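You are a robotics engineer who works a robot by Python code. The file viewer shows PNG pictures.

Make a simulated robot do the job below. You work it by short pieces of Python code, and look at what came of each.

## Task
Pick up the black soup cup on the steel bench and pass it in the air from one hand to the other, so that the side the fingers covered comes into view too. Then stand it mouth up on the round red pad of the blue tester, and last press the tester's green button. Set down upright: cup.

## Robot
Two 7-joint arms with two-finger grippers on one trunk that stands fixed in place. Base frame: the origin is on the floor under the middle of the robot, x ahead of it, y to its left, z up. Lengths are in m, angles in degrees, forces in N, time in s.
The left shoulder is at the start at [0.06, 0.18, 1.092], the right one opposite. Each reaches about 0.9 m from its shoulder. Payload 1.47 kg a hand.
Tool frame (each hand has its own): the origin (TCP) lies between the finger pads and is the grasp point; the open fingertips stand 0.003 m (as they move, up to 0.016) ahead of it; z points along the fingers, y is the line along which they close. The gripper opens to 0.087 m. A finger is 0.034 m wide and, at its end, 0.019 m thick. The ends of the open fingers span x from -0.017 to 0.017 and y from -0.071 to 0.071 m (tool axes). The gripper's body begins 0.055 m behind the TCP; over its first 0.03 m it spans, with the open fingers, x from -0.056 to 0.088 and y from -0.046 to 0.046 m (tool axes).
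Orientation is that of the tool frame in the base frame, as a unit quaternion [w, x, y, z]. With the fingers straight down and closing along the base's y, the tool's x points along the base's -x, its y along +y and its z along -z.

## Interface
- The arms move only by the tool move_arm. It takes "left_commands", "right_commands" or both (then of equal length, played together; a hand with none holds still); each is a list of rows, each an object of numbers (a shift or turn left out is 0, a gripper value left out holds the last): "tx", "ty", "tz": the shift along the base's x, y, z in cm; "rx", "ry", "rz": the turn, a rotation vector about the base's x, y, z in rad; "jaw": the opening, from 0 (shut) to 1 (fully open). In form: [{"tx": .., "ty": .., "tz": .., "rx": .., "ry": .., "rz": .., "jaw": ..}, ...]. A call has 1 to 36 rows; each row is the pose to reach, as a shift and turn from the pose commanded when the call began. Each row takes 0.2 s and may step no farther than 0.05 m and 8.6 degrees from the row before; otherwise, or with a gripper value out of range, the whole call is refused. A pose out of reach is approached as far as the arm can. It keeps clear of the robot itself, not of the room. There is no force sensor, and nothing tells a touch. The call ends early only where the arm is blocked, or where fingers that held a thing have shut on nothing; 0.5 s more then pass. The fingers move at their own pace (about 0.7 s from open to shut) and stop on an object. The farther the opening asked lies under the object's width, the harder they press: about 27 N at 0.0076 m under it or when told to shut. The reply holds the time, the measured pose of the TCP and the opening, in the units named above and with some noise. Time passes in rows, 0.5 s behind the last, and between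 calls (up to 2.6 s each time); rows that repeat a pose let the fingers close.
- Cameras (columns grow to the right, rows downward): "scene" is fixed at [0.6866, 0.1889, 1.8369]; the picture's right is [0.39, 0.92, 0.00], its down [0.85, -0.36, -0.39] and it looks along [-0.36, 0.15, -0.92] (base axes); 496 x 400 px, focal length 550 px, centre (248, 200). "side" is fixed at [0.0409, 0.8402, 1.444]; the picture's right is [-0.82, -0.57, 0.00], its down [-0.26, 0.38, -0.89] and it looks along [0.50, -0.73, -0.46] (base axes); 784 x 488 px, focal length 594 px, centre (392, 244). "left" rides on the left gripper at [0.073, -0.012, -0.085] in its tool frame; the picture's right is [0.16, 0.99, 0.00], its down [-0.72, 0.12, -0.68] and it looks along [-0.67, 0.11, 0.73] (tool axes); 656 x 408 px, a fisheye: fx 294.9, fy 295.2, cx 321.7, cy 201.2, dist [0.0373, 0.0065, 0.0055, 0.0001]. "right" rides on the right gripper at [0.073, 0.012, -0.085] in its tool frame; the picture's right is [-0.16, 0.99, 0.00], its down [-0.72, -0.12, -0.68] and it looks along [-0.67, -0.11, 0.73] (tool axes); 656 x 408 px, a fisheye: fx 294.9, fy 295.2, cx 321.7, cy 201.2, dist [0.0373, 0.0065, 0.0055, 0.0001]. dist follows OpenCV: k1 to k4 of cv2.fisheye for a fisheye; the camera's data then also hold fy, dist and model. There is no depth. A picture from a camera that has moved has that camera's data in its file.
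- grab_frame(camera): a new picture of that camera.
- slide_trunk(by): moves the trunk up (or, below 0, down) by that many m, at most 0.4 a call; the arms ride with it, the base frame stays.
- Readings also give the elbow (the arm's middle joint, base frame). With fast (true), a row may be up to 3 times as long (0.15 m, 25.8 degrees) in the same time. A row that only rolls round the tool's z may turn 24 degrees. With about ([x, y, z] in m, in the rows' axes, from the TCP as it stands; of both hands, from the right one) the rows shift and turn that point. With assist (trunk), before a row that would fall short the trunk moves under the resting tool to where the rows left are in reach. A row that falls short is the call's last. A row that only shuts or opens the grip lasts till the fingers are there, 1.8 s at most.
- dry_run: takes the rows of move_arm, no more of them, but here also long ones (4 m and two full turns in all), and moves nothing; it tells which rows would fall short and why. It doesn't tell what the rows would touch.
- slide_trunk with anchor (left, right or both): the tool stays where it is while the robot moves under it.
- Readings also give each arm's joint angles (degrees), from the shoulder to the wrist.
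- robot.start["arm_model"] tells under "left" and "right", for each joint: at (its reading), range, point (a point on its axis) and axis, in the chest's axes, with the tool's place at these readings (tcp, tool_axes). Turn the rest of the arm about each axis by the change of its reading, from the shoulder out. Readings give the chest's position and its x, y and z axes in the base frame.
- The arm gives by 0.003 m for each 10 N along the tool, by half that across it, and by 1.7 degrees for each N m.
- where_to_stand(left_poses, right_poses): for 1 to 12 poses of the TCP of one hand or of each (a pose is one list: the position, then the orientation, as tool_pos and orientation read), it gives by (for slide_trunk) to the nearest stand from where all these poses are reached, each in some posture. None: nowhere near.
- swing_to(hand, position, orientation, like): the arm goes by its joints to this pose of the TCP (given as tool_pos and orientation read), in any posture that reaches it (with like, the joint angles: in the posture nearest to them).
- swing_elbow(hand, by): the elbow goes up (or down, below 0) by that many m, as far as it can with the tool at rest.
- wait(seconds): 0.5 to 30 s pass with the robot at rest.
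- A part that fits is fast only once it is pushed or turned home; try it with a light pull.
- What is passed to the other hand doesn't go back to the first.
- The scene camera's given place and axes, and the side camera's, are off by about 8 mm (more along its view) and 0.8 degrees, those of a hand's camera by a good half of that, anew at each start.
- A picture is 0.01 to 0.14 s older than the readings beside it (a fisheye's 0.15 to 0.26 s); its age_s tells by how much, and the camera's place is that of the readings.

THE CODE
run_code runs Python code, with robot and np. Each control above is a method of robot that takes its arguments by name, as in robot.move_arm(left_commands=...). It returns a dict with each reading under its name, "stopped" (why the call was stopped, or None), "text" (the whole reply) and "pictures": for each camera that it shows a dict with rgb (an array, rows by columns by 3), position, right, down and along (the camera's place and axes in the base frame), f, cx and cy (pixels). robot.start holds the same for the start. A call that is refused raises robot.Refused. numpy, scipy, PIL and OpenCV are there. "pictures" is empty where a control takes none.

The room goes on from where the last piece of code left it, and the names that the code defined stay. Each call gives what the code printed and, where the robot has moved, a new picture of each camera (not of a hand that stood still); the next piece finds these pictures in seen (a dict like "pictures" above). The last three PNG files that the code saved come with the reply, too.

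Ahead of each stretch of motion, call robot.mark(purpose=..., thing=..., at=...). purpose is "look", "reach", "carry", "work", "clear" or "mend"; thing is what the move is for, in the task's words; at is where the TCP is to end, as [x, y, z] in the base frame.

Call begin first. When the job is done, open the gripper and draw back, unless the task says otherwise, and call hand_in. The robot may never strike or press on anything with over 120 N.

Request:
begin()

```text
The code runs in /workdir/runs/start0.
t: 0.0
left_tool_pos: [0.3843, 0.4975, 1.245]
left_orientation: [0.0, 0.0, 1.0, 0.0]
left_grip_width: 0.0868
left_joint angles: [24.0, 0.4, -5.2, 84.1, -17.4, 85.7, -29.3]
left_elbow: [0.0949, 0.3211, 1.4285]
right_tool_pos: [0.4632, 0.0359, 1.3056]
right_orientation: [0.0, 0.0, 1.0, 0.0]
right_grip_width: 0.0866
right_joint angles: [-42.2, 25.5, -3.0, 71.7, -14.1, 95.6, 39.5]
right_elbow: [0.2024, -0.1693, 1.4261]
trunk travel left (down, up): [-0.091, 0.139]
chest position: [0.0298, 0.0002, 1.0929]
chest axes: [[1.0, 0.0004, 0.0], [-0.0004, 1.0, 0.0], [0.0, 0.0, 1.0]]
at 0 s; pictures: scene, right, left, side
```

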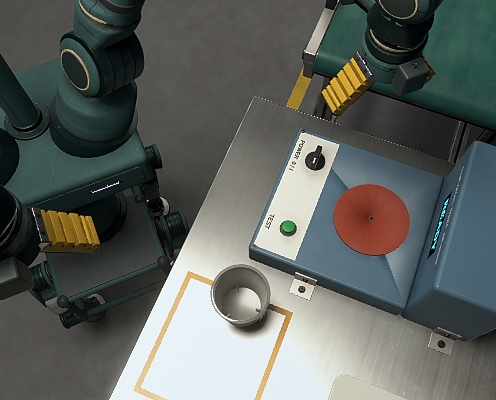

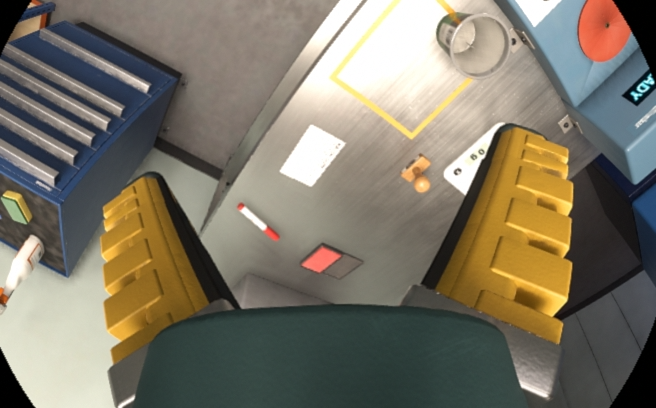

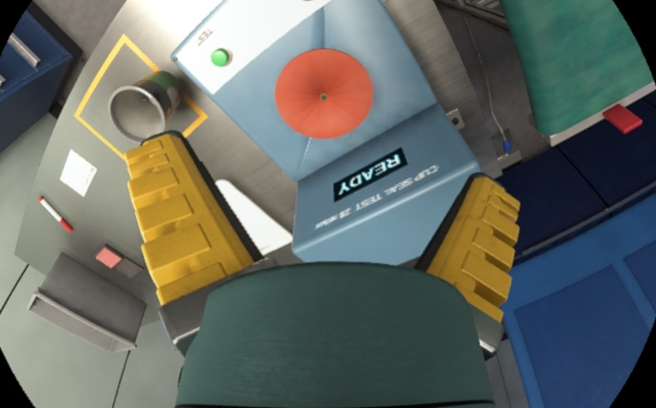

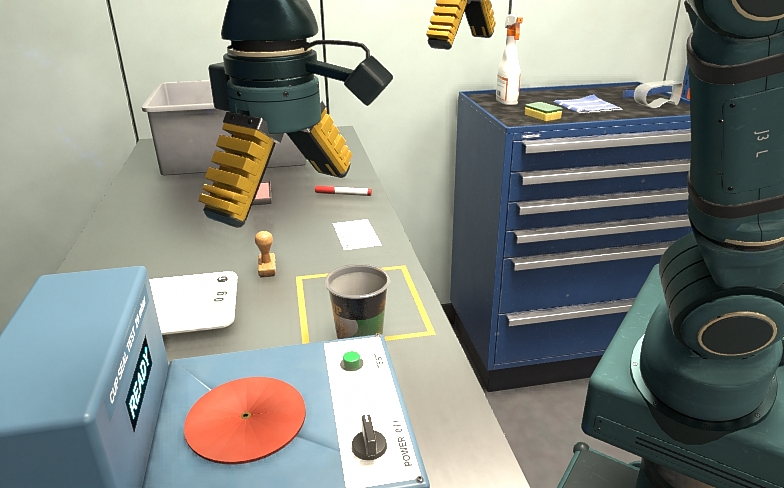

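```python
import pprint, cv2
from PIL import Image
s=robot.start
for k,v in s.items():
    if k not in('pictures','text'): print(k, v)
for k,p in s['pictures'].items():
    print(k,{a:(b if a!='rgb' else b.shape) for a,b in p.items()})
def up(p,name,sc=3,box=None):
    im=Image.fromarray(p['rgb'])
    if box: im=im.crop(box)
    im.resize((im.width*sc,im.height*sc),Image.LANCZOS).save(name)
P0=s['pictures']
up(P0['scene'],'a.png',3); up(P0['side'],'b.png',2); up(P0['left'],'c.png',2)
```

```text
stopped None
t 0.0
left_tool_pos [0.3843, 0.4975, 1.245]
left_orientation [0.0, 0.0, 1.0, 0.0]
left_grip_width 0.0868
left_joint angles [24.0, 0.4, -5.2, 84.1, -17.4, 85.7, -29.3]
left_elbow [0.0949, 0.3211, 1.4285]
right_tool_pos [0.4632, 0.0359, 1.3056]
right_orientation [0.0, 0.0, 1.0, 0.0]
right_grip_width 0.0866
right_joint angles [-42.2, 25.5, -3.0, 71.7, -14.1, 95.6, 39.5]
right_elbow [0.2024, -0.1693, 1.4261]
trunk travel left (down, up) [-0.091, 0.139]
chest position [0.0298, 0.0002, 1.0929]
chest axes [[1.0, 0.0004, 0.0], [-0.0004, 1.0, 0.0], [0.0, 0.0, 1.0]]
arm_model {'left': {'at': [23.97, 0.38, -5.17, 84.06, -17.45, 85.69, -29.31], 'range': [[-129.0, 129.0], [-84.0, 118.0], [-147.0, 147.0], [2.0, 147.0], [-164.0, 164.0], [-115.0, 115.0], [-172.0, 172.0]], 'point': [[0.03, 0.1229, -0.1556], [0.03, 0.1797, 0.0], [0.0307, 0.2174, 0.1025], [0.065, 0.3225, 0.3351], [0.1553, 0.3862, 0.3627], [0.354, 0.4977, 0.3455], [0.3539, 0.4977, 0.2755]], 'axis': [[0.0, 0.3429, 0.9394], [-0.4063, 0.8584, -0.3133], [-0.0061, -0.3454, -0.9384], [-0.4869, 0.8207, -0.2989], [-0.8694, -0.4884, 0.0751], [-0.4898, 0.8718, 0.0], [0.0001, 0.0, 1.0]], 'slides': [False, False, False, False, False, False, False], 'tcp': [0.3539, 0.4977, 0.1531], 'tool_axes': [[-1.0, -0.0003, 0.0001], [-0.0003, 1.0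, 0.0], [-0.0001, 0.0, -1.0]]}, 'right': {'at': [-42.23, 25.51, -3.03, 71.73, -14.14, 95.62, 39.52], 'range': [[-129.0, 129.0], [-84.0, 118.0], [-147.0, 147.0], [2.0, 147.0], [-164.0, 164.0], [-115.0, 115.0], [-172.0, 172.0]], 'point': [[0.03, -0.1229, -0.1556], [0.03, -0.1797, 0.0], [0.0648, -0.1838, 0.1034], [0.1725, -0.1679, 0.3369], [0.2581, -0.1091, 0.3836], [0.4334, 0.0357, 0.406], [0.4334, 0.0357, 0.336]], 'axis': [[0.0, 0.3429, -0.9394], [-0.6721, 0.6956, 0.2539], [0.3189, -0.0376, 0.9471], [-0.6358, 0.7325, 0.2432], [0.7674, 0.6336, 0.0978], [-0.6367, 0.7711, 0.0], [0.0, 0.0, -1.0]], 'slides': [False, False, False, False, False, False, False], 'tcp': [0.4334, 0.0357, 0.2135], 'tool_axes': [[-1.0, -0.0004, 0.0], [-0.0004, 1.0, 0.0], [0.0, 0.0, -1.0]]}}
scene {'position': array([0.6866, 0.1889, 1.8369]), 'right': array([0.3935, 0.9193, 0.    ]), 'down': array([ 0.8451, -0.3618, -0.3936]), 'along': array([-0.3619,  0.1549, -0.9193]), 'f': 549.5, 'cx': 248.0, 'cy': 200.0, 'age_s': 0.074, 'rgb': (400, 496, 3)}
right {'position': array([0.3906, 0.0474, 1.3907]), 'right': array([0.1577, 0.9875, 0.001 ]), 'down': array([ 0.7242, -0.1164,  0.6797]), 'along': array([ 0.6712, -0.1066, -0.7335]), 'f': 294.9, 'cx': 321.7, 'cy': 201.2, 'fy': 295.2, 'dist': array([0.0373, 0.0065, 0.0055, 0.0001]), 'model': 'fisheye', 'age_s': 0.171, 'rgb': (408, 656, 3)}
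left {'position': array([0.3112, 0.4862, 1.331 ]), 'right': array([-1.589e-01,  9.873e-01, -6.000e-04]), 'down': array([0.7226, 0.1167, 0.6815]), 'along': array([ 0.6728,  0.1079, -0.7319]), 'f': 294.9, 'cx': 321.7, 'cy': 201.2, 'fy': 295.2, 'dist': array([0.0373, 0.0065, 0.0055, 0.0001]), 'model': 'fisheye', 'age_s': 0.189, 'rgb': (408, 656, 3)}
side {'position': array([0.0409, 0.8402, 1.444 ]), 'right': array([-0.8238, -0.5668,  0.    ]), 'down': array([-0.2586,  0.3759, -0.8899]), 'along': array([ 0.5044, -0.7331, -0.4562]), 'f': 593.5, 'cx': 392.0, 'cy': 244.0, 'age_s': 0.086, 'rgb': (488, 784, 3)}
at 0 s; pictures: a.png, b.png, c.png
```

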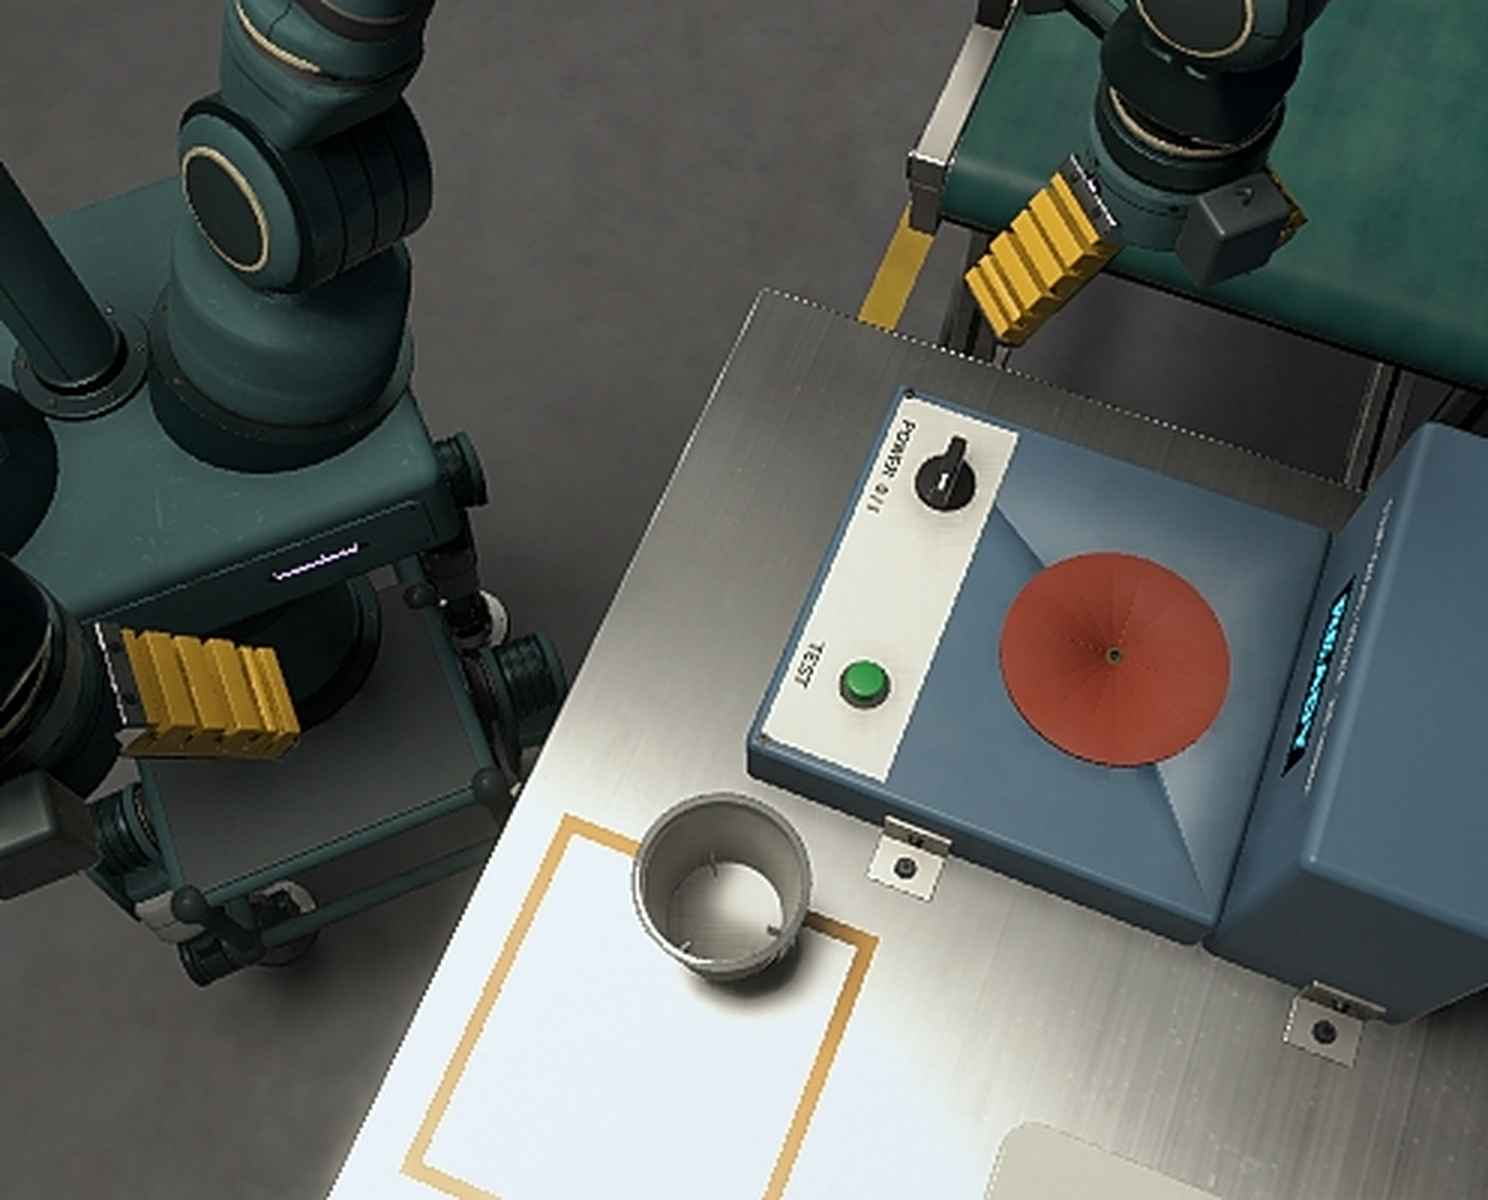

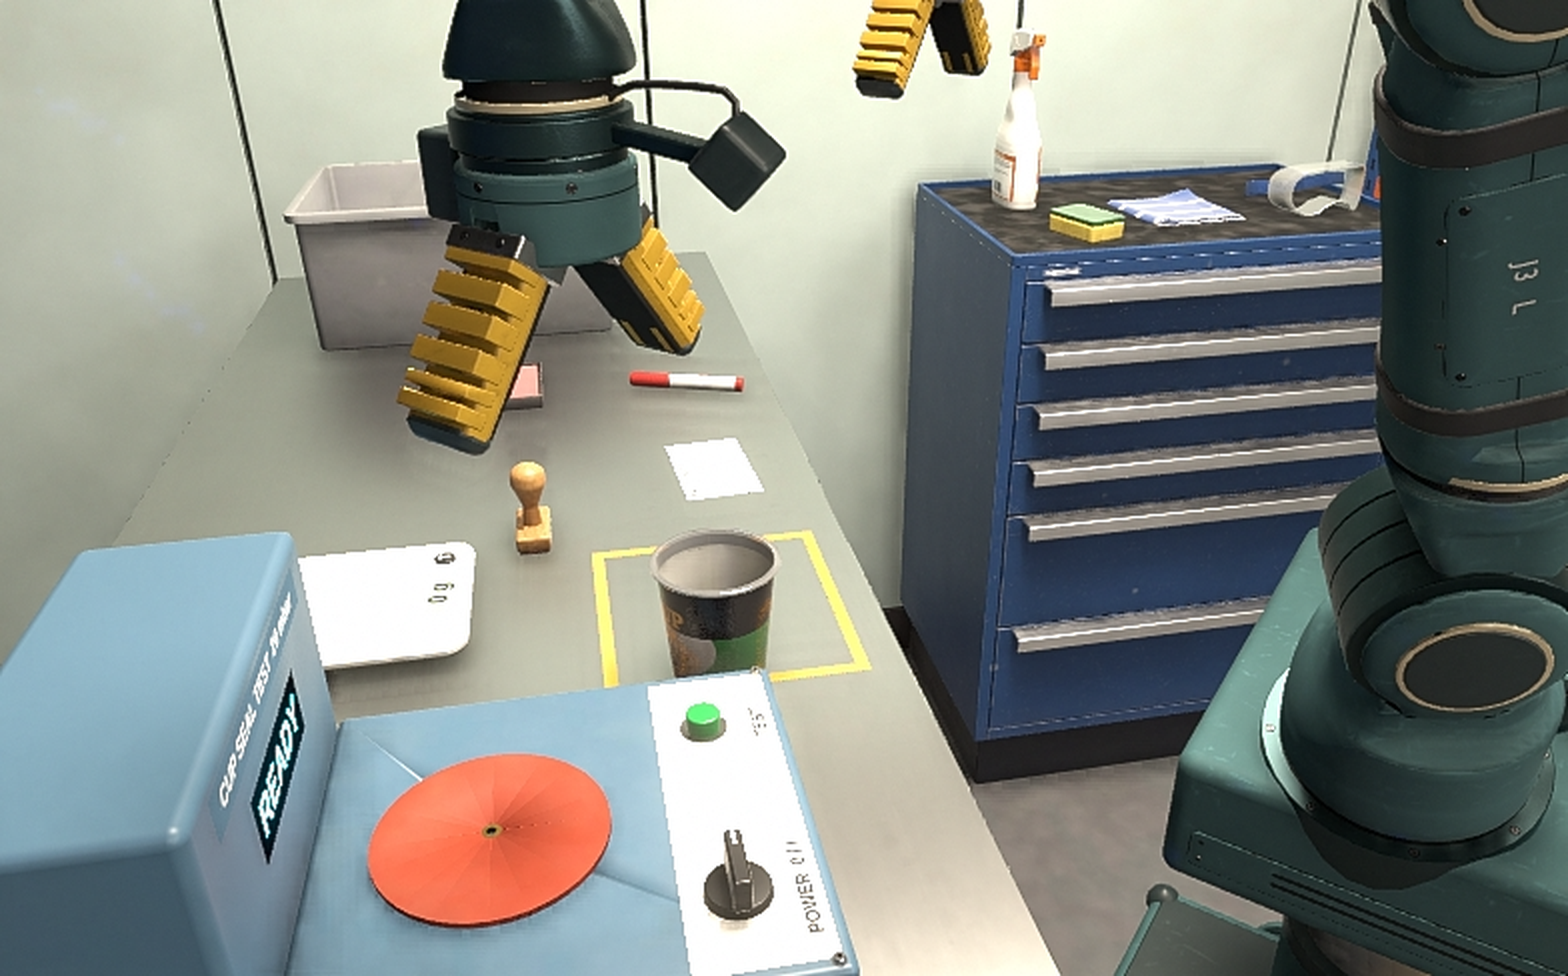

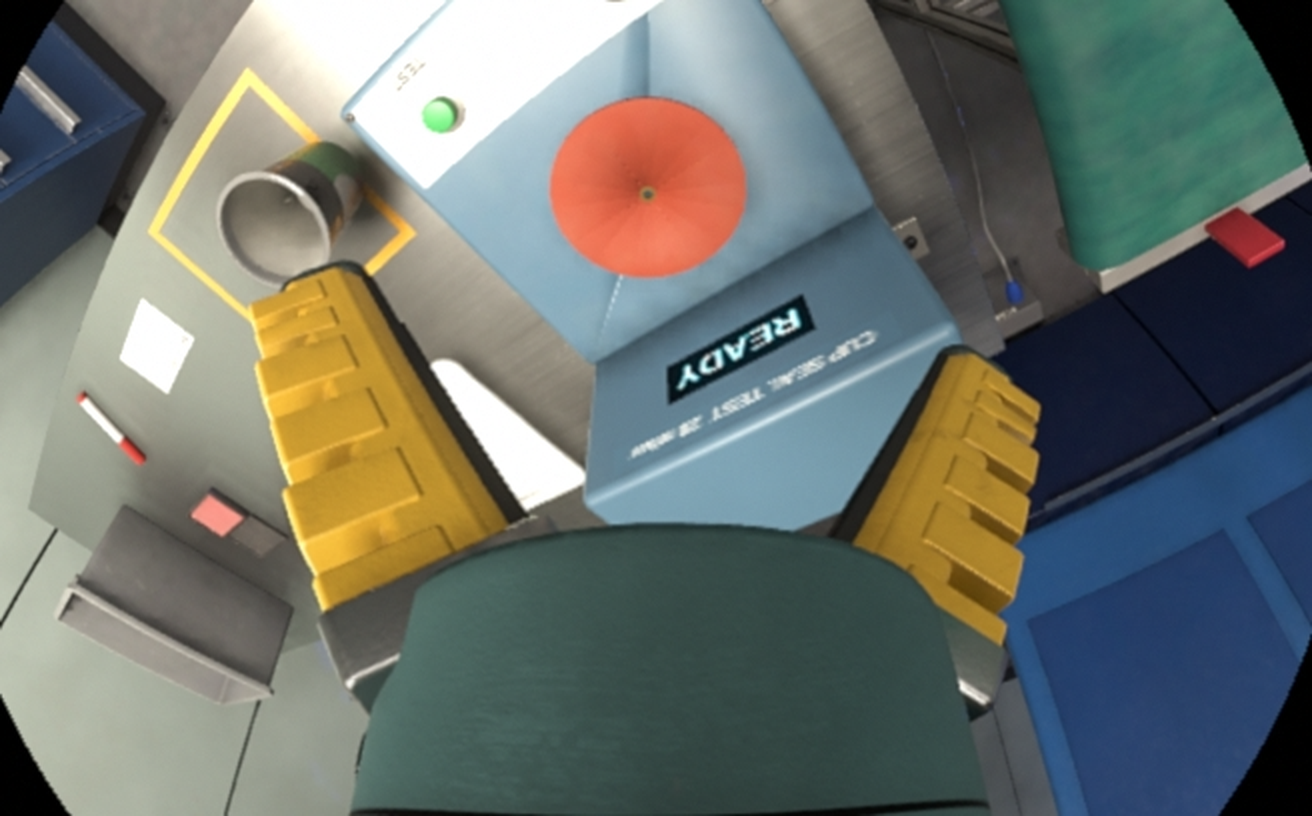

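```python
from scipy.spatial.transform import Rotation as R
from scipy.optimize import least_squares
def ray(p,u,v):
    if p.get('model')=='fisheye':
        K=np.array([[p['f'],0,p['cx']],[0,p['fy'],p['cy']],[0,0,1]])
        xd=(u-p['cx'])/p['f']; yd=(v-p['cy'])/p['fy']; rd=np.hypot(xd,yd); th=rd; k=p['dist']
        for i in range(30):
            th=rd/(1+k[0]*th**2+k[1]*th**4+k[2]*th**6+k[3]*th**8)
        d=np.array([np.sin(th)*xd/max(rd,1e-9),np.sin(th)*yd/max(rd,1e-9),np.cos(th)])
    else:
        d=np.array([(u-p['cx'])/p['f'],(v-p['cy'])/p['f'],1])
    d=d[0]*np.array(p['right'])+d[1]*np.array(p['down'])+d[2]*np.array(p['along'])
    return np.array(p['position']),d/np.linalg.norm(d)
def proj(p,X):
    X=np.atleast_2d(X)-np.array(p['position'])
    x=X@np.array(p['right']);y=X@np.array(p['down']);z=X@np.array(p['along'])
    if p.get('model')=='fisheye':
        r=np.hypot(x,y);th=np.arctan2(r,z);k=p['dist']
        td=th*(1+k[0]*th**2+k[1]*th**4+k[2]*th**6+k[3]*th**8)
        return np.c_[p['cx']+p['f']*td*x/r,p['cy']+p['fy']*td*y/r]
    return np.c_[p['cx']+p['f']*x/z,p['cy']+p['f']*y/z]
def tri(obs):
    A=np.zeros((3,3));b=np.zeros(3)
    for p,u,v in obs:
        o,d=ray(p,u,v);M=np.eye(3)-np.outer(d,d);A+=M;b+=M@o
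    X=np.linalg.solve(A,b)
    return X,[np.round(proj(p,X)[0]-[u,v],1) for p,u,v in obs]
def onz(p,u,v,z):
    o,d=ray(p,u,v);return o+d*(z-o[2])/d[2]
def grid(p,name,box,sc=8,step=10,pts=None):
    im=Image.fromarray(p['rgb']).crop(box); im=np.array(im.resize((im.width*sc,im.height*sc),Image.BICUBIC)).copy()
    for u in range((box[0]//step+1)*step,box[2],step):
        x=int((u-box[0]+.5)*sc); cv2.line(im,(x,0),(x,8),(255,0,255),1); cv2.putText(im,str(u),(x-12,20),0,.4,(255,0,255),1)
        for v in range((box[1]//step+1)*step,box[3],step):
            y=int((v-box[1]+.5)*sc); cv2.circle(im,(x,y),1,(255,0,255),-1)
    for v in range((box[1]//step+1)*step,box[3],step):
        y=int((v-box[1]+.5)*sc); cv2.putText(im,str(v),(0,y+4),0,.4,(255,0,255),1)
    if pts is not None:
        for u,v in pts: cv2.circle(im,(int((u-box[0]+.5)*sc),int((v-box[1]+.5)*sc)),2,(255,0,0),-1)
    if name: Image.fromarray(im).save(name)
    return im
a=grid(P0['scene'],None,(195,245,290,340));b=grid(P0['side'],None,(312,255,407,350))
Image.fromarray(np.hstack([a,b])).save('a.png')
a=grid(P0['left'],None,(98,58,193,153));b=grid(P0['right'],None,(428,0,523,95))
Image.fromarray(np.hstack([a,b])).save('b.png')
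up(P0['right'],'c.png',2)
print('pad',tri([(P0['scene'],371.3,218.2),(P0['side'],245.3,414.7),(P0['left'],323.3,96.7),(P0['right'],608,24)]))
print('btn',tri([(P0['scene'],288,226.5),(P0['side'],351.3,356.5),(P0['left'],218.5,57.5)]))
```

```text
pad (array([0.45844921, 0.51497458, 0.97202909]), [array([ 1. , -0.7]), array([ 4.1, -1.2]), array([ 2.5, -0.5]), array([-1.2,  1.9])])
btn (array([0.42016223, 0.37666924, 0.97959834]), [array([0.8, 0.2]), array([1. , 0.1]), array([-0.3,  0.2])])
at 0 s; pictures: a.png, b.png, c.png
```

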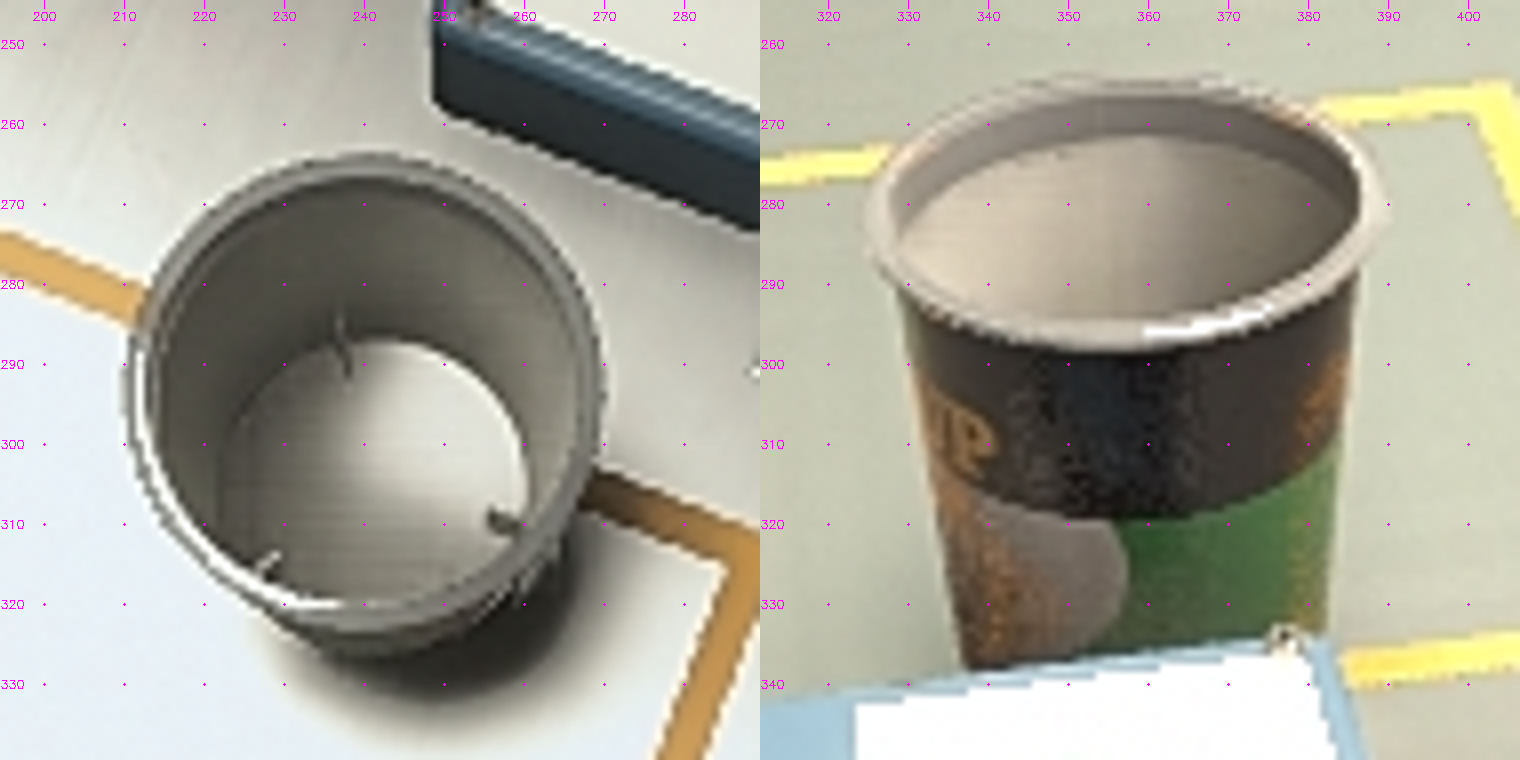

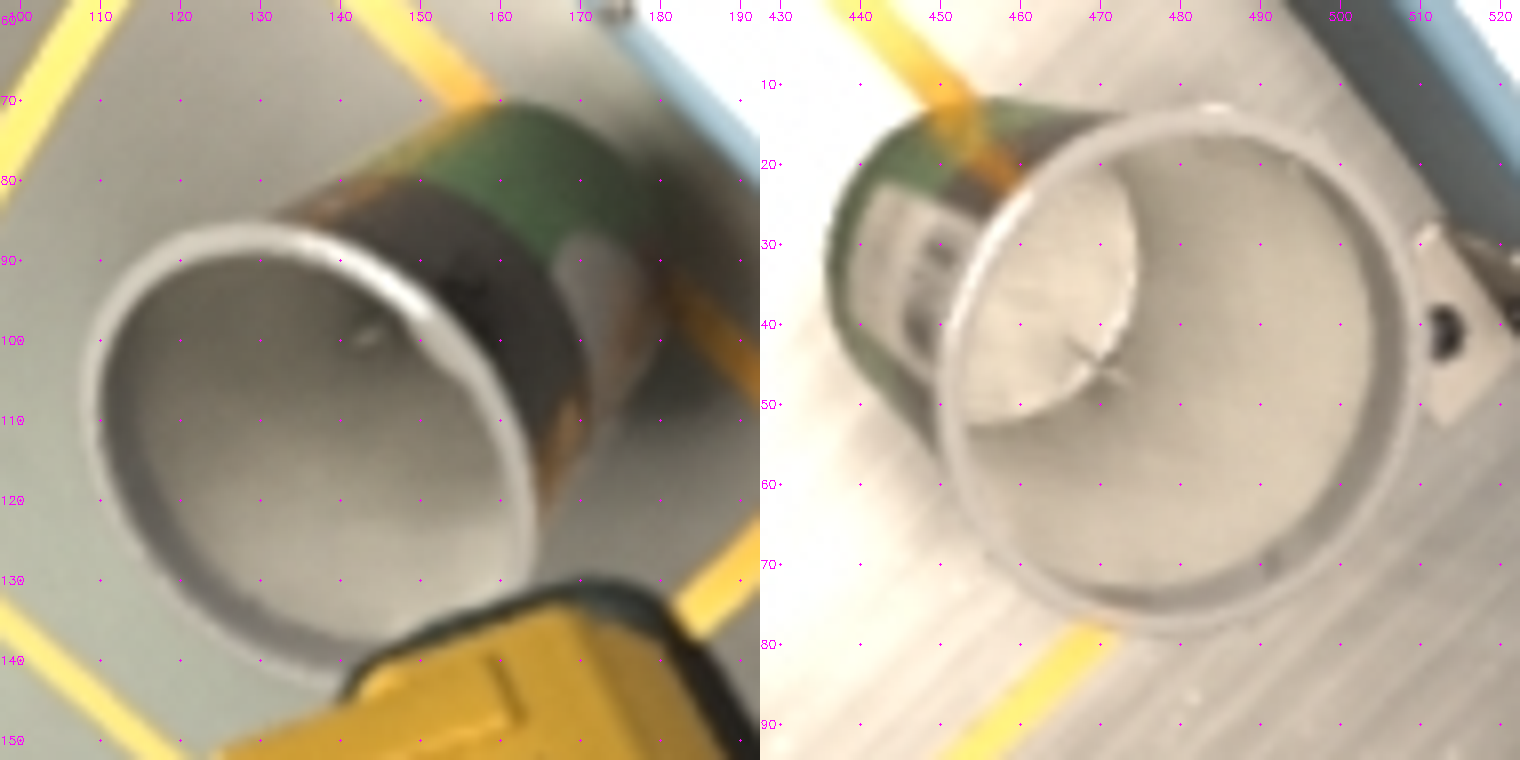

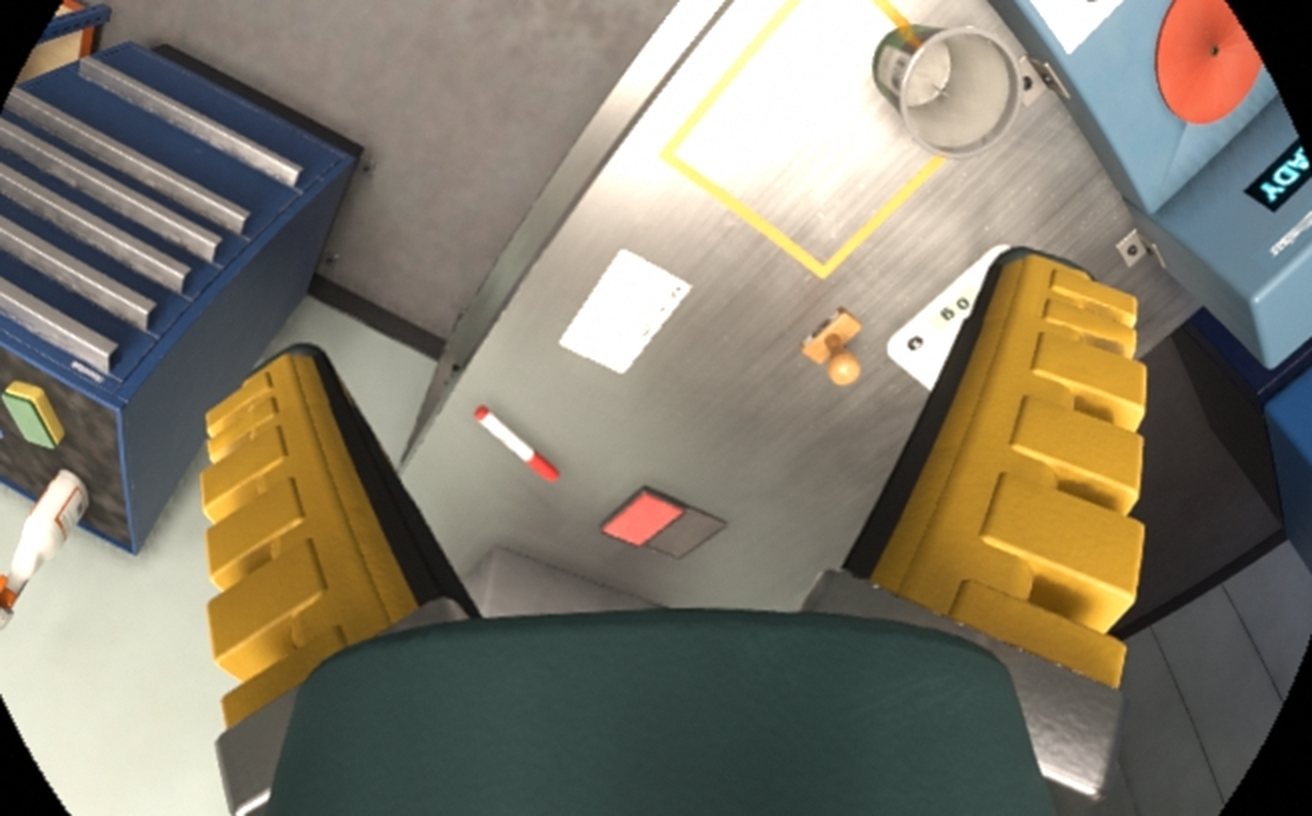

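```python
def h(x,y,s): return (x/s-.5,y/s-.5)
F={
'pad':{'scene':h(1115,656,3),'side':h(491.5,830,2),'left':h(647.5,194,2),'right':h(1214,50,2)},
'btn':{'scene':h(865,679,3),'side':h(703,713,2),'left':h(437,116,2)},
'tA':{'scene':h(566,814,3),'side':h(871,669,2),'left':h(248,68,2)},
'tB':{'scene':h(879,938,3),'left':h(415,233,2)},
'tC':{'scene':h(402,1172,3),'side':h(810,531,2),'left':h(149,232,2),'right':h(661,155,2)},
'tD':{'side':h(591,553,2),'right':h(825,279,2)},
'screw1':{'scene':h(763,738,3),'side':h(755,669,2),'left':h(350,117,2)},
'screw2':{'scene':h(909,393,3),'side':h(839,958,2)},
'wcorner':{'scene':h(886,780,3),'side':h(647,686,2),'left':h(426,189,2),'right':h(1069,53,2)},
'bolt1':{'scene':h(905,867,3),'right':h(1027,83,2)},
'bolt2':{'scene':h(1324,1031,3),'right':h(1133,249,2)},
'stamp':{'side':h(528,478,2),'right':h(844,370,2)},
'pen1':{'side':h(744,383,2),'right':h(479,409,2),'left':h(80,395,2)},
'pen2':{'side':h(630,379,2),'right':h(556,478,2),'left':h(142,462,2)},
'tower':{'scene':h(1310,862,3),'side':h(288,536,2),'left':h(590,499,2),'right':h(1257,299,2)},
}
rim={'scene':[(240,263.3),(270.2,292),(240,322.8),(210,293),(219,272.5),(261,271.5),(219,314.5),(262,313.5)],
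'side':[(324.8,282),(389.8,279.5),(357,263.8),(357,298.3),(340,267),(375,266.5),(338,295.3),(376,294.3)],
'left':[(107.6,107),(128,85.2),(164.7,124),(114,90.5),(150,93.5),(160,106),(116,129),(130,141)],
'right':[(449.3,47),(510.3,44),(483,12.3),(478,78.8),(459,23),(501,20),(500,70),(458,70)]}
cams=['scene','side','left','right']
def adj(p,d):
    q=dict(p);Rm=R.from_rotvec(d[3:]).as_matrix()
    q['position']=np.array(p['position'])+d[:3]
    for k in('right','down','along'):q[k]=Rm@np.array(p[k])
    return q
names=list(F)
X0=np.array([tri([(P0[c],*uv) for c,uv in F[n].items()])[0] for n in names])
th=np.linspace(0,2*np.pi,721)
def circ(c,r): return np.c_[c[0]+r*np.cos(th),c[1]+r*np.sin(th),c[2]+0*th]
def dcurve(uv,pt):
    a=uv[:-1];b=uv[1:];ab=b-a;t=np.clip(((pt-a)*ab).sum(1)/(ab**2).sum(1),0,1);q=a+ab*t[:,None];d=np.linalg.norm(q-pt,axis=1);i=d.argmin()
    return d[i]*np.sign(ab[i,0]*(pt-a[i])[1]-ab[i,1]*(pt-a[i])[0])
def res(x):
    D=x[:24].reshape(4,6);X=x[24:-4].reshape(-1,3);c=x[-4:]
    C={k:adj(P0[k],D[i]) for i,k in enumerate(cams)};r=[]
    for i,k in enumerate(cams):
        f=1 if i<2 else .55
        r+=list(D[i,:3]/(.006*f))+list(D[i,3:]/np.radians(.55*f))
    for n,Xi in zip(names,X):
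        for k,uv in F[n].items(): r+=list((proj(C[k],Xi)[0]-uv)/(.7 if n not in('tower',) else 2))
    for k,pts in rim.items():
        uv=proj(C[k],circ(c[:3],c[3]))
        r+=[dcurve(uv,np.array(pt))/.6 for pt in pts]
    zt=[X[names.index(n),2] for n in('tA','tB','tC','tD')]
    r+=list((zt-np.mean(zt))/.0005)
    r+=[(X[names.index('screw1'),2]-X[names.index('screw2'),2])/.0005,(X[names.index('bolt1'),2]-X[names.index('bolt2'),2])/.0005]
    return np.array(r)
c0=tri([(P0['scene'],240,293),(P0['side'],357,281),(P0['right'],480,45)])[0]
sol=least_squares(res,np.r_[np.zeros(24),X0.ravel(),c0,.04],x_scale=.01)
x=sol.x;np.set_printoptions(precision=4,suppress=True,linewidth=150)
D=x[:24].reshape(4,6);print(D, sol.cost, len(sol.fun))
cov=np.linalg.inv(sol.jac.T@sol.jac);sd=np.sqrt(np.diag(cov))
L=dict(zip(names,x[24:-4].reshape(-1,3)))
for n in names:print(n,L[n])
print('rim',x[-4:],sd[-4:])
C0={k:adj(P0[k],D[i]) for i,k in enumerate(cams)}
print(np.round(sol.fun,1))
```

```text
[[ 0.0079 -0.0037  0.0095 -0.0025  0.0029  0.0048]
 [ 0.0005 -0.0084 -0.0055  0.008  -0.003  -0.0076]
 [-0.0052  0.      0.0053 -0.0026 -0.     -0.0017]
 [ 0.0027  0.0036 -0.0065 -0.0029  0.0035 -0.0036]] 22.588939842094657 148
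pad [0.4587 0.5118 0.9669]
btn [0.418  0.372  0.9744]
tA [0.4032 0.1891 0.9029]
tB [0.5425 0.3284 0.903 ]
tC [0.5566 0.0371 0.903 ]
tD [0.698  0.1761 0.9029]
screw1 [0.4248 0.3067 0.9645]
screw2 [0.2534 0.4773 0.9643]
wcorner [0.4739 0.36   0.9643]
bolt1 [0.5119 0.3594 0.909 ]
bolt2 [0.6867 0.5342 0.909 ]
stamp [0.7624 0.1818 0.9628]
pen1 [ 0.8068 -0.2077  0.9076]
pen2 [ 0.9343 -0.1523  0.906 ]
tower [0.6187 0.4984 1.0978]
rim [0.4983 0.2518 0.9979 0.0472] [0.0027 0.0025 0.0037 0.0003]
[ 1.3 -0.6  1.6 -0.3  0.3  0.5  0.1 -1.4 -0.9  0.8 -0.3 -0.8 -1.6  0.   1.6 -0.5 -0.  -0.3  0.8  1.1 -2.  -0.6  0.7 -0.7  0.5 -0.2  0.6 -0.   0.3
  0.3 -0.4  0.1  0.  -0.   0.2  0.   0.   0.2 -0.4 -0.4 -0.7  0.  -0.2 -0.1 -0.4  0.2  0.4 -0.  -0.4 -0.3 -0.3  0.4  0.1 -0.1 -0.   0.4  0.1 -0.1
  0.1  0.   0.1  0.   0.3  1.  -0.4  0.6 -0.2 -0.7 -0.3 -0.3 -0.  -0.1  0.4  0.3 -0.1  0.   0.2  0.6  0.2 -0.2 -0.3  0.  -0.  -0.2 -0.   0.3 -0.6
 -0.5 -0.3 -0.8  0.3  0.9  0.5  0.8 -0.8 -0.   0.3 -0.7 -0.4 -0.8  1.1  0.5  0.2 -0.4  0.1  0.2 -0.1  0.7 -0.6 -0.3  0.7 -0.2 -0.5  0.2  0.   0.3
 -0.1 -0.3 -0.6 -0.2  0.6  0.8  0.3 -0.4  0.1  0.3 -0.4 -0.8  0.2 -0.2 -0.5 -0.6 -0.7  0.2  0.5 -0.6  0.4  0.4  0.7 -0.4  1.6 -0.3 -0.1  0.1  0.1
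 -0.1  0.3  0. ]
at 0 s; pictures: none, as the robot has not moved
```

```python
cup=x[-4:-1].copy(); zt=0.903
def raddist(p,u,v,c):
    o,d=ray(p,u,v);dh=d[:2];t=((c[:2]-o[:2])@dh)/(dh@dh);q=o+t*d
    return np.linalg.norm(q[:2]-c[:2]),q[2]
for u,v in [(328.5,291),(329.5,300),(331.3,310),(333,320),(334.6,330),(336,337),(386.3,290),(385.3,300),(384.3,310),(383.2,320),(382.3,330)]:
    print(u,v,np.round(raddist(C0['side'],u,v,cup),4))
for k,pts in {'right':[(435.5,33),(438,22),(445,14),(438.5,43)],'left':[(162,70),(170,72.5),(177,80)],'scene':[(241,326.5),(250,324.5)]}.items():
    for u,v in pts: print(k,np.linalg.norm(onz(C0[k],u,v,zt)[:2]-cup[:2]))
pts3=np.vstack([circ([cup[0],cup[1],z],r)[::20] for z,r in[(cup[2],.0472),(zt,.034)]])
a=grid(P0['scene'],None,(195,245,290,340),pts=proj(C0['scene'],pts3));b=grid(P0['side'],None,(312,255,407,350),pts=proj(C0['side'],pts3))
Image.fromarray(np.hstack([a,b])).save('a.png')
a=grid(P0['left'],None,(98,58,193,153),pts=proj(C0['left'],pts3));b=grid(P0['right'],None,(428,0,523,95),pts=proj(C0['right'],pts3))
Image.fromarray(np.hstack([a,b])).save('b.png')
for n,(u,v) in {'padL':h(1000,660,3),'padR':h(1230,660,3)}.items(): print(n,onz(C0['scene'],u,v,.967)-L['pad'])
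for n,(u,v,z) in {'bench corner':(*h(763,289,3),zt),'bench edge':(*h(327,1198,3),zt),'power':(*h(945,483,3),.975),'tower2':(*h(1431,422,3),1.098),'towerbase':(*h(1222,915,3),.963),'towerbase2':(*h(1331,532,3),.963),'scale':(*h(1010,1120,3),.92)}.items(): print(n,onz(C0['scene'],u,v,z))
print('power top',tri([(C0['scene'],*h(952,460,3)),(C0['side'],*h(737,850,2))]))
grid(P0['side'],'c.png',(180,0,410,235),sc=5,step=20)
```

```text
328.5 291 [0.0422 0.9832]
329.5 300 [0.0416 0.9676]
331.3 310 [0.04 0.95]
333 320 [0.0384 0.932 ]
334.6 330 [0.037  0.9137]
336 337 [0.0355 0.9006]
386.3 290 [0.0417 0.9805]
385.3 300 [0.04   0.9632]
384.3 310 [0.0383 0.9456]
383.2 320 [0.0365 0.9276]
382.3 330 [0.0349 0.9093]
right 0.03448615970424039
right 0.03501965038998185
right 0.03565314835563466
right 0.03402364520082661
left 0.03398655845761817
left 0.03398325707463336
left 0.03239696131093605
scene 0.03505083589587859
scene 0.03515113049334132
padL [-0.0235 -0.0623  0.0001]
padR [0.0277 0.0586 0.0001]
bench corner [0.1115 0.4409 0.903 ]
bench edge [ 0.554 -0.004  0.903]
power [0.3238 0.4671 0.975 ]
tower2 [0.4423 0.6741 1.098 ]
towerbase [0.6129 0.4951 0.963 ]
towerbase2 [0.4376 0.6676 0.963 ]
scale [0.6618 0.3502 0.92  ]
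power top (array([0.3196, 0.471 , 0.9941]), [array([-0.2, -0.1]), array([-0.4,  0.1])])
at 0 s; pictures: a.png, b.png, c.png
```

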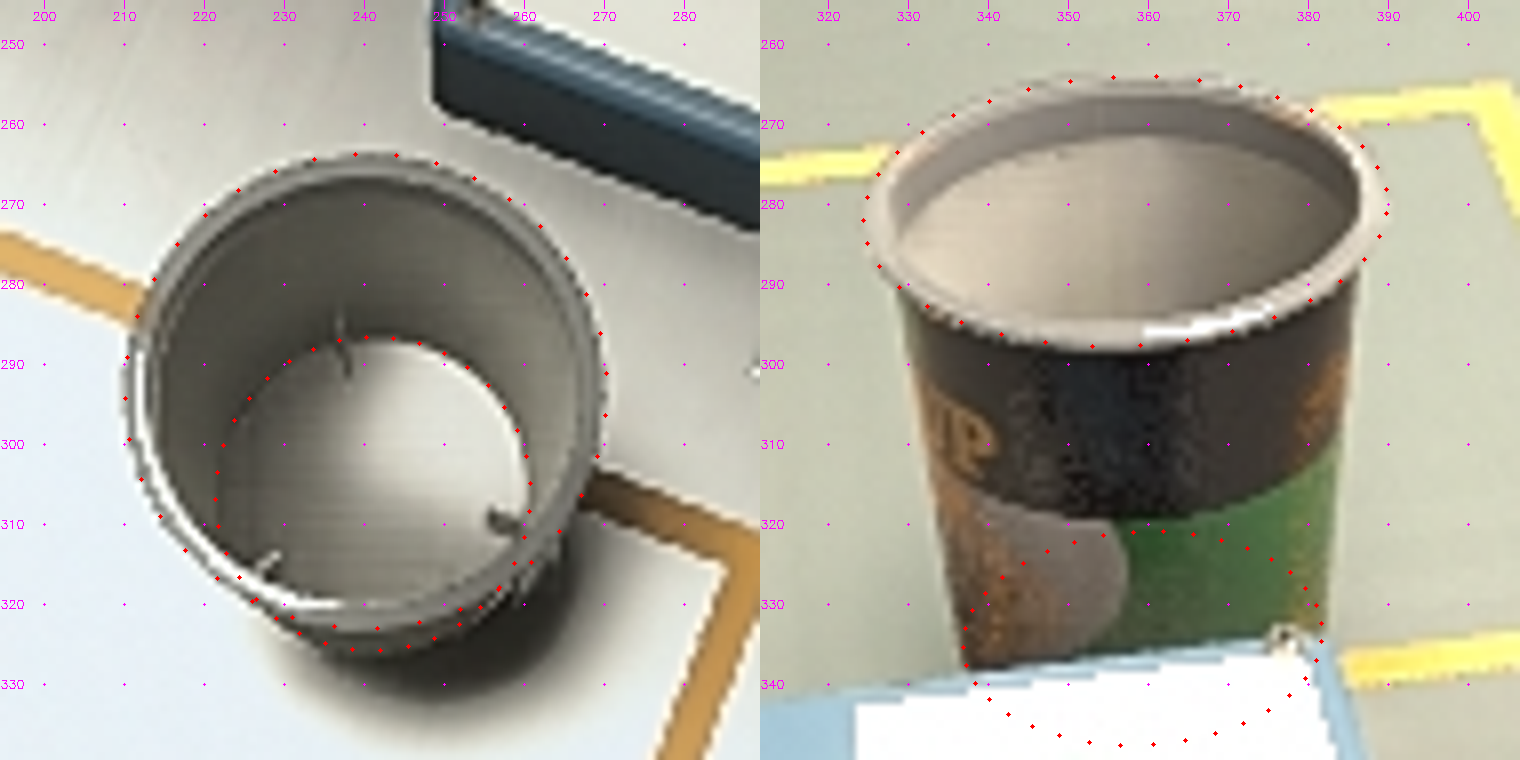

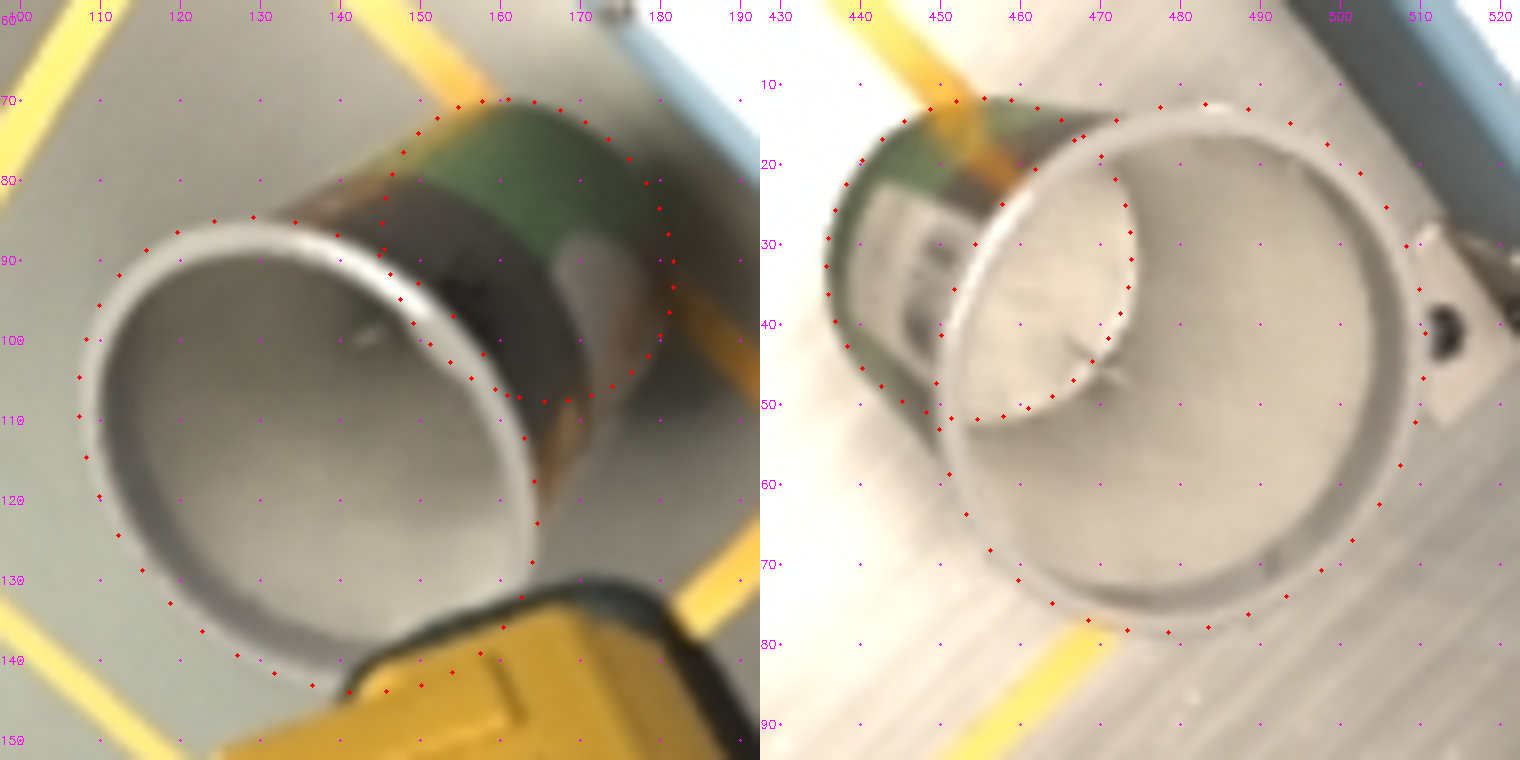

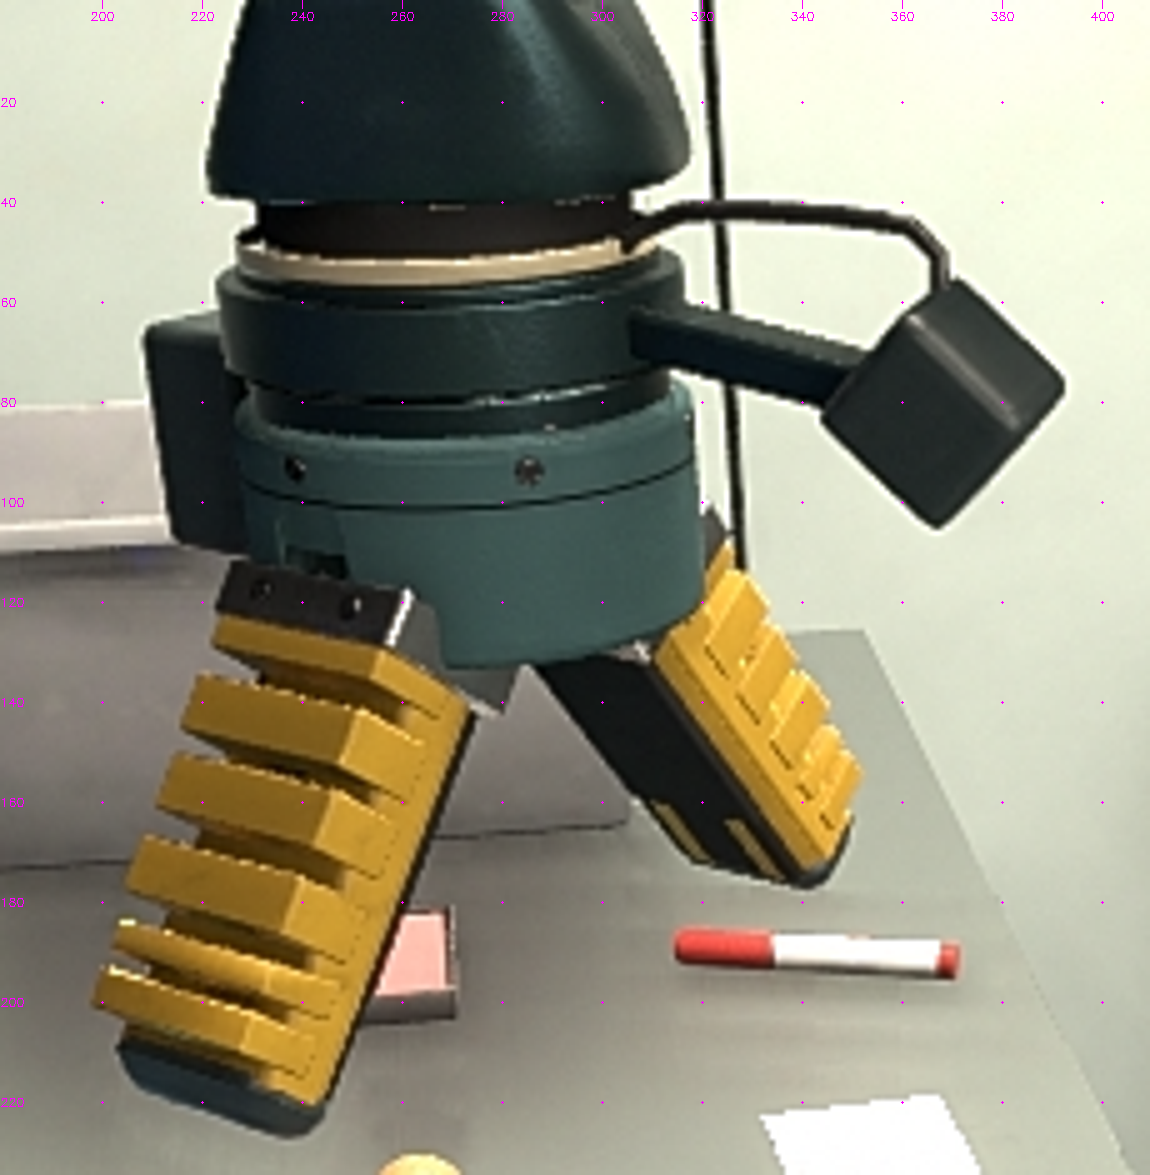

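```python
def qR(q): return R.from_quat([q[1],q[2],q[3],q[0]])
def Rq(r): q=r.as_quat(); return [q[3],q[0],q[1],q[2]]
pl=np.array(s['left_tool_pos']);Rl=qR(s['left_orientation'])
def ontoolx(p,u,v,xv,pos,Rt):
    o,d=ray(p,u,v);o=Rt.inv().apply(o-pos);d=Rt.inv().apply(d);return o+d*(xv-o[0])/d[0]
for n,(u,v) in {'near in base':(274.5,142),'near in tip':(244.5,222),'near tip':(239,226.5),'near out last':(228,209),'near out base':(255,128),'near out brk':(262,118),'far in base':(309,132),'far in tip':(338,176),'far out':(352,155),'far out base':(326,113)}.items():
    print(n,ontoolx(C0['side'],u,v,.017,pl,Rl))
for n,(u,v) in {'L in base':h(525,515,2),'L in tip':h(368,272,2),'R in base':h(833,535,2),'R in tip':h(938,355,2)}.items():
    print(n,ontoolx(P0['left'],u,v,.017,pl,Rl),ontoolx(C0['left'],u,v,.017,pl,Rl),ontoolx(C0['left'],u,v,-.017,pl,Rl))
for u,v in [(221,36),(317.5,30),(227,88),(318,85),(208.5,67),(392.5,76),(229,0),(306,0)]:
    r_,z_=raddist(C0['side'],u,v,pl);print(u,v,round(r_,4),round(pl[2]-z_,4))
a=grid(P0['left'],'a.png',(100,100,560,380),sc=3,step=20)
a=grid(P0['right'],'b.png',(90,100,590,380),sc=3,step=20)
print(robot.dry_run.__doc__)
```

```text
near in base [ 0.017   0.0172 -0.0522]
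near in tip [0.017  0.0572 0.0006]
near tip [0.017  0.0631 0.002 ]
near out last [ 0.017   0.071  -0.0155]
near out base [ 0.017   0.0356 -0.0679]
near out brk [ 0.017   0.0275 -0.0735]
far in base [ 0.017  -0.0229 -0.05  ]
far in tip [ 0.017  -0.0573 -0.0003]
far out [ 0.017 -0.079 -0.014]
far out base [ 0.017  -0.0458 -0.0608]
L in base [ 0.017  -0.0162 -0.0462] [ 0.017  -0.0169 -0.0477] [-0.017  -0.02   -0.0236]
L in tip [ 0.017  -0.0523  0.0009] [ 0.017  -0.0565  0.0037] [-0.017  -0.0816  0.0564]
R in base [ 0.017   0.0218 -0.0452] [ 0.017   0.0247 -0.0466] [-0.017   0.0447 -0.0219]
R in tip [ 0.017   0.0562 -0.001 ] [0.017  0.062  0.0017] [-0.017   0.1026  0.0532]
221 36 0.0315 -0.1287
317.5 30 0.04 -0.1307
227 88 0.0322 -0.0906
318 85 0.0377 -0.0895
208.5 67 0.0436 -0.1072
392.5 76 0.0963 -0.097
229 0 0.0226 -0.1531
306 0 0.0329 -0.1519
None
at 0 s; pictures: a.png, b.png
```

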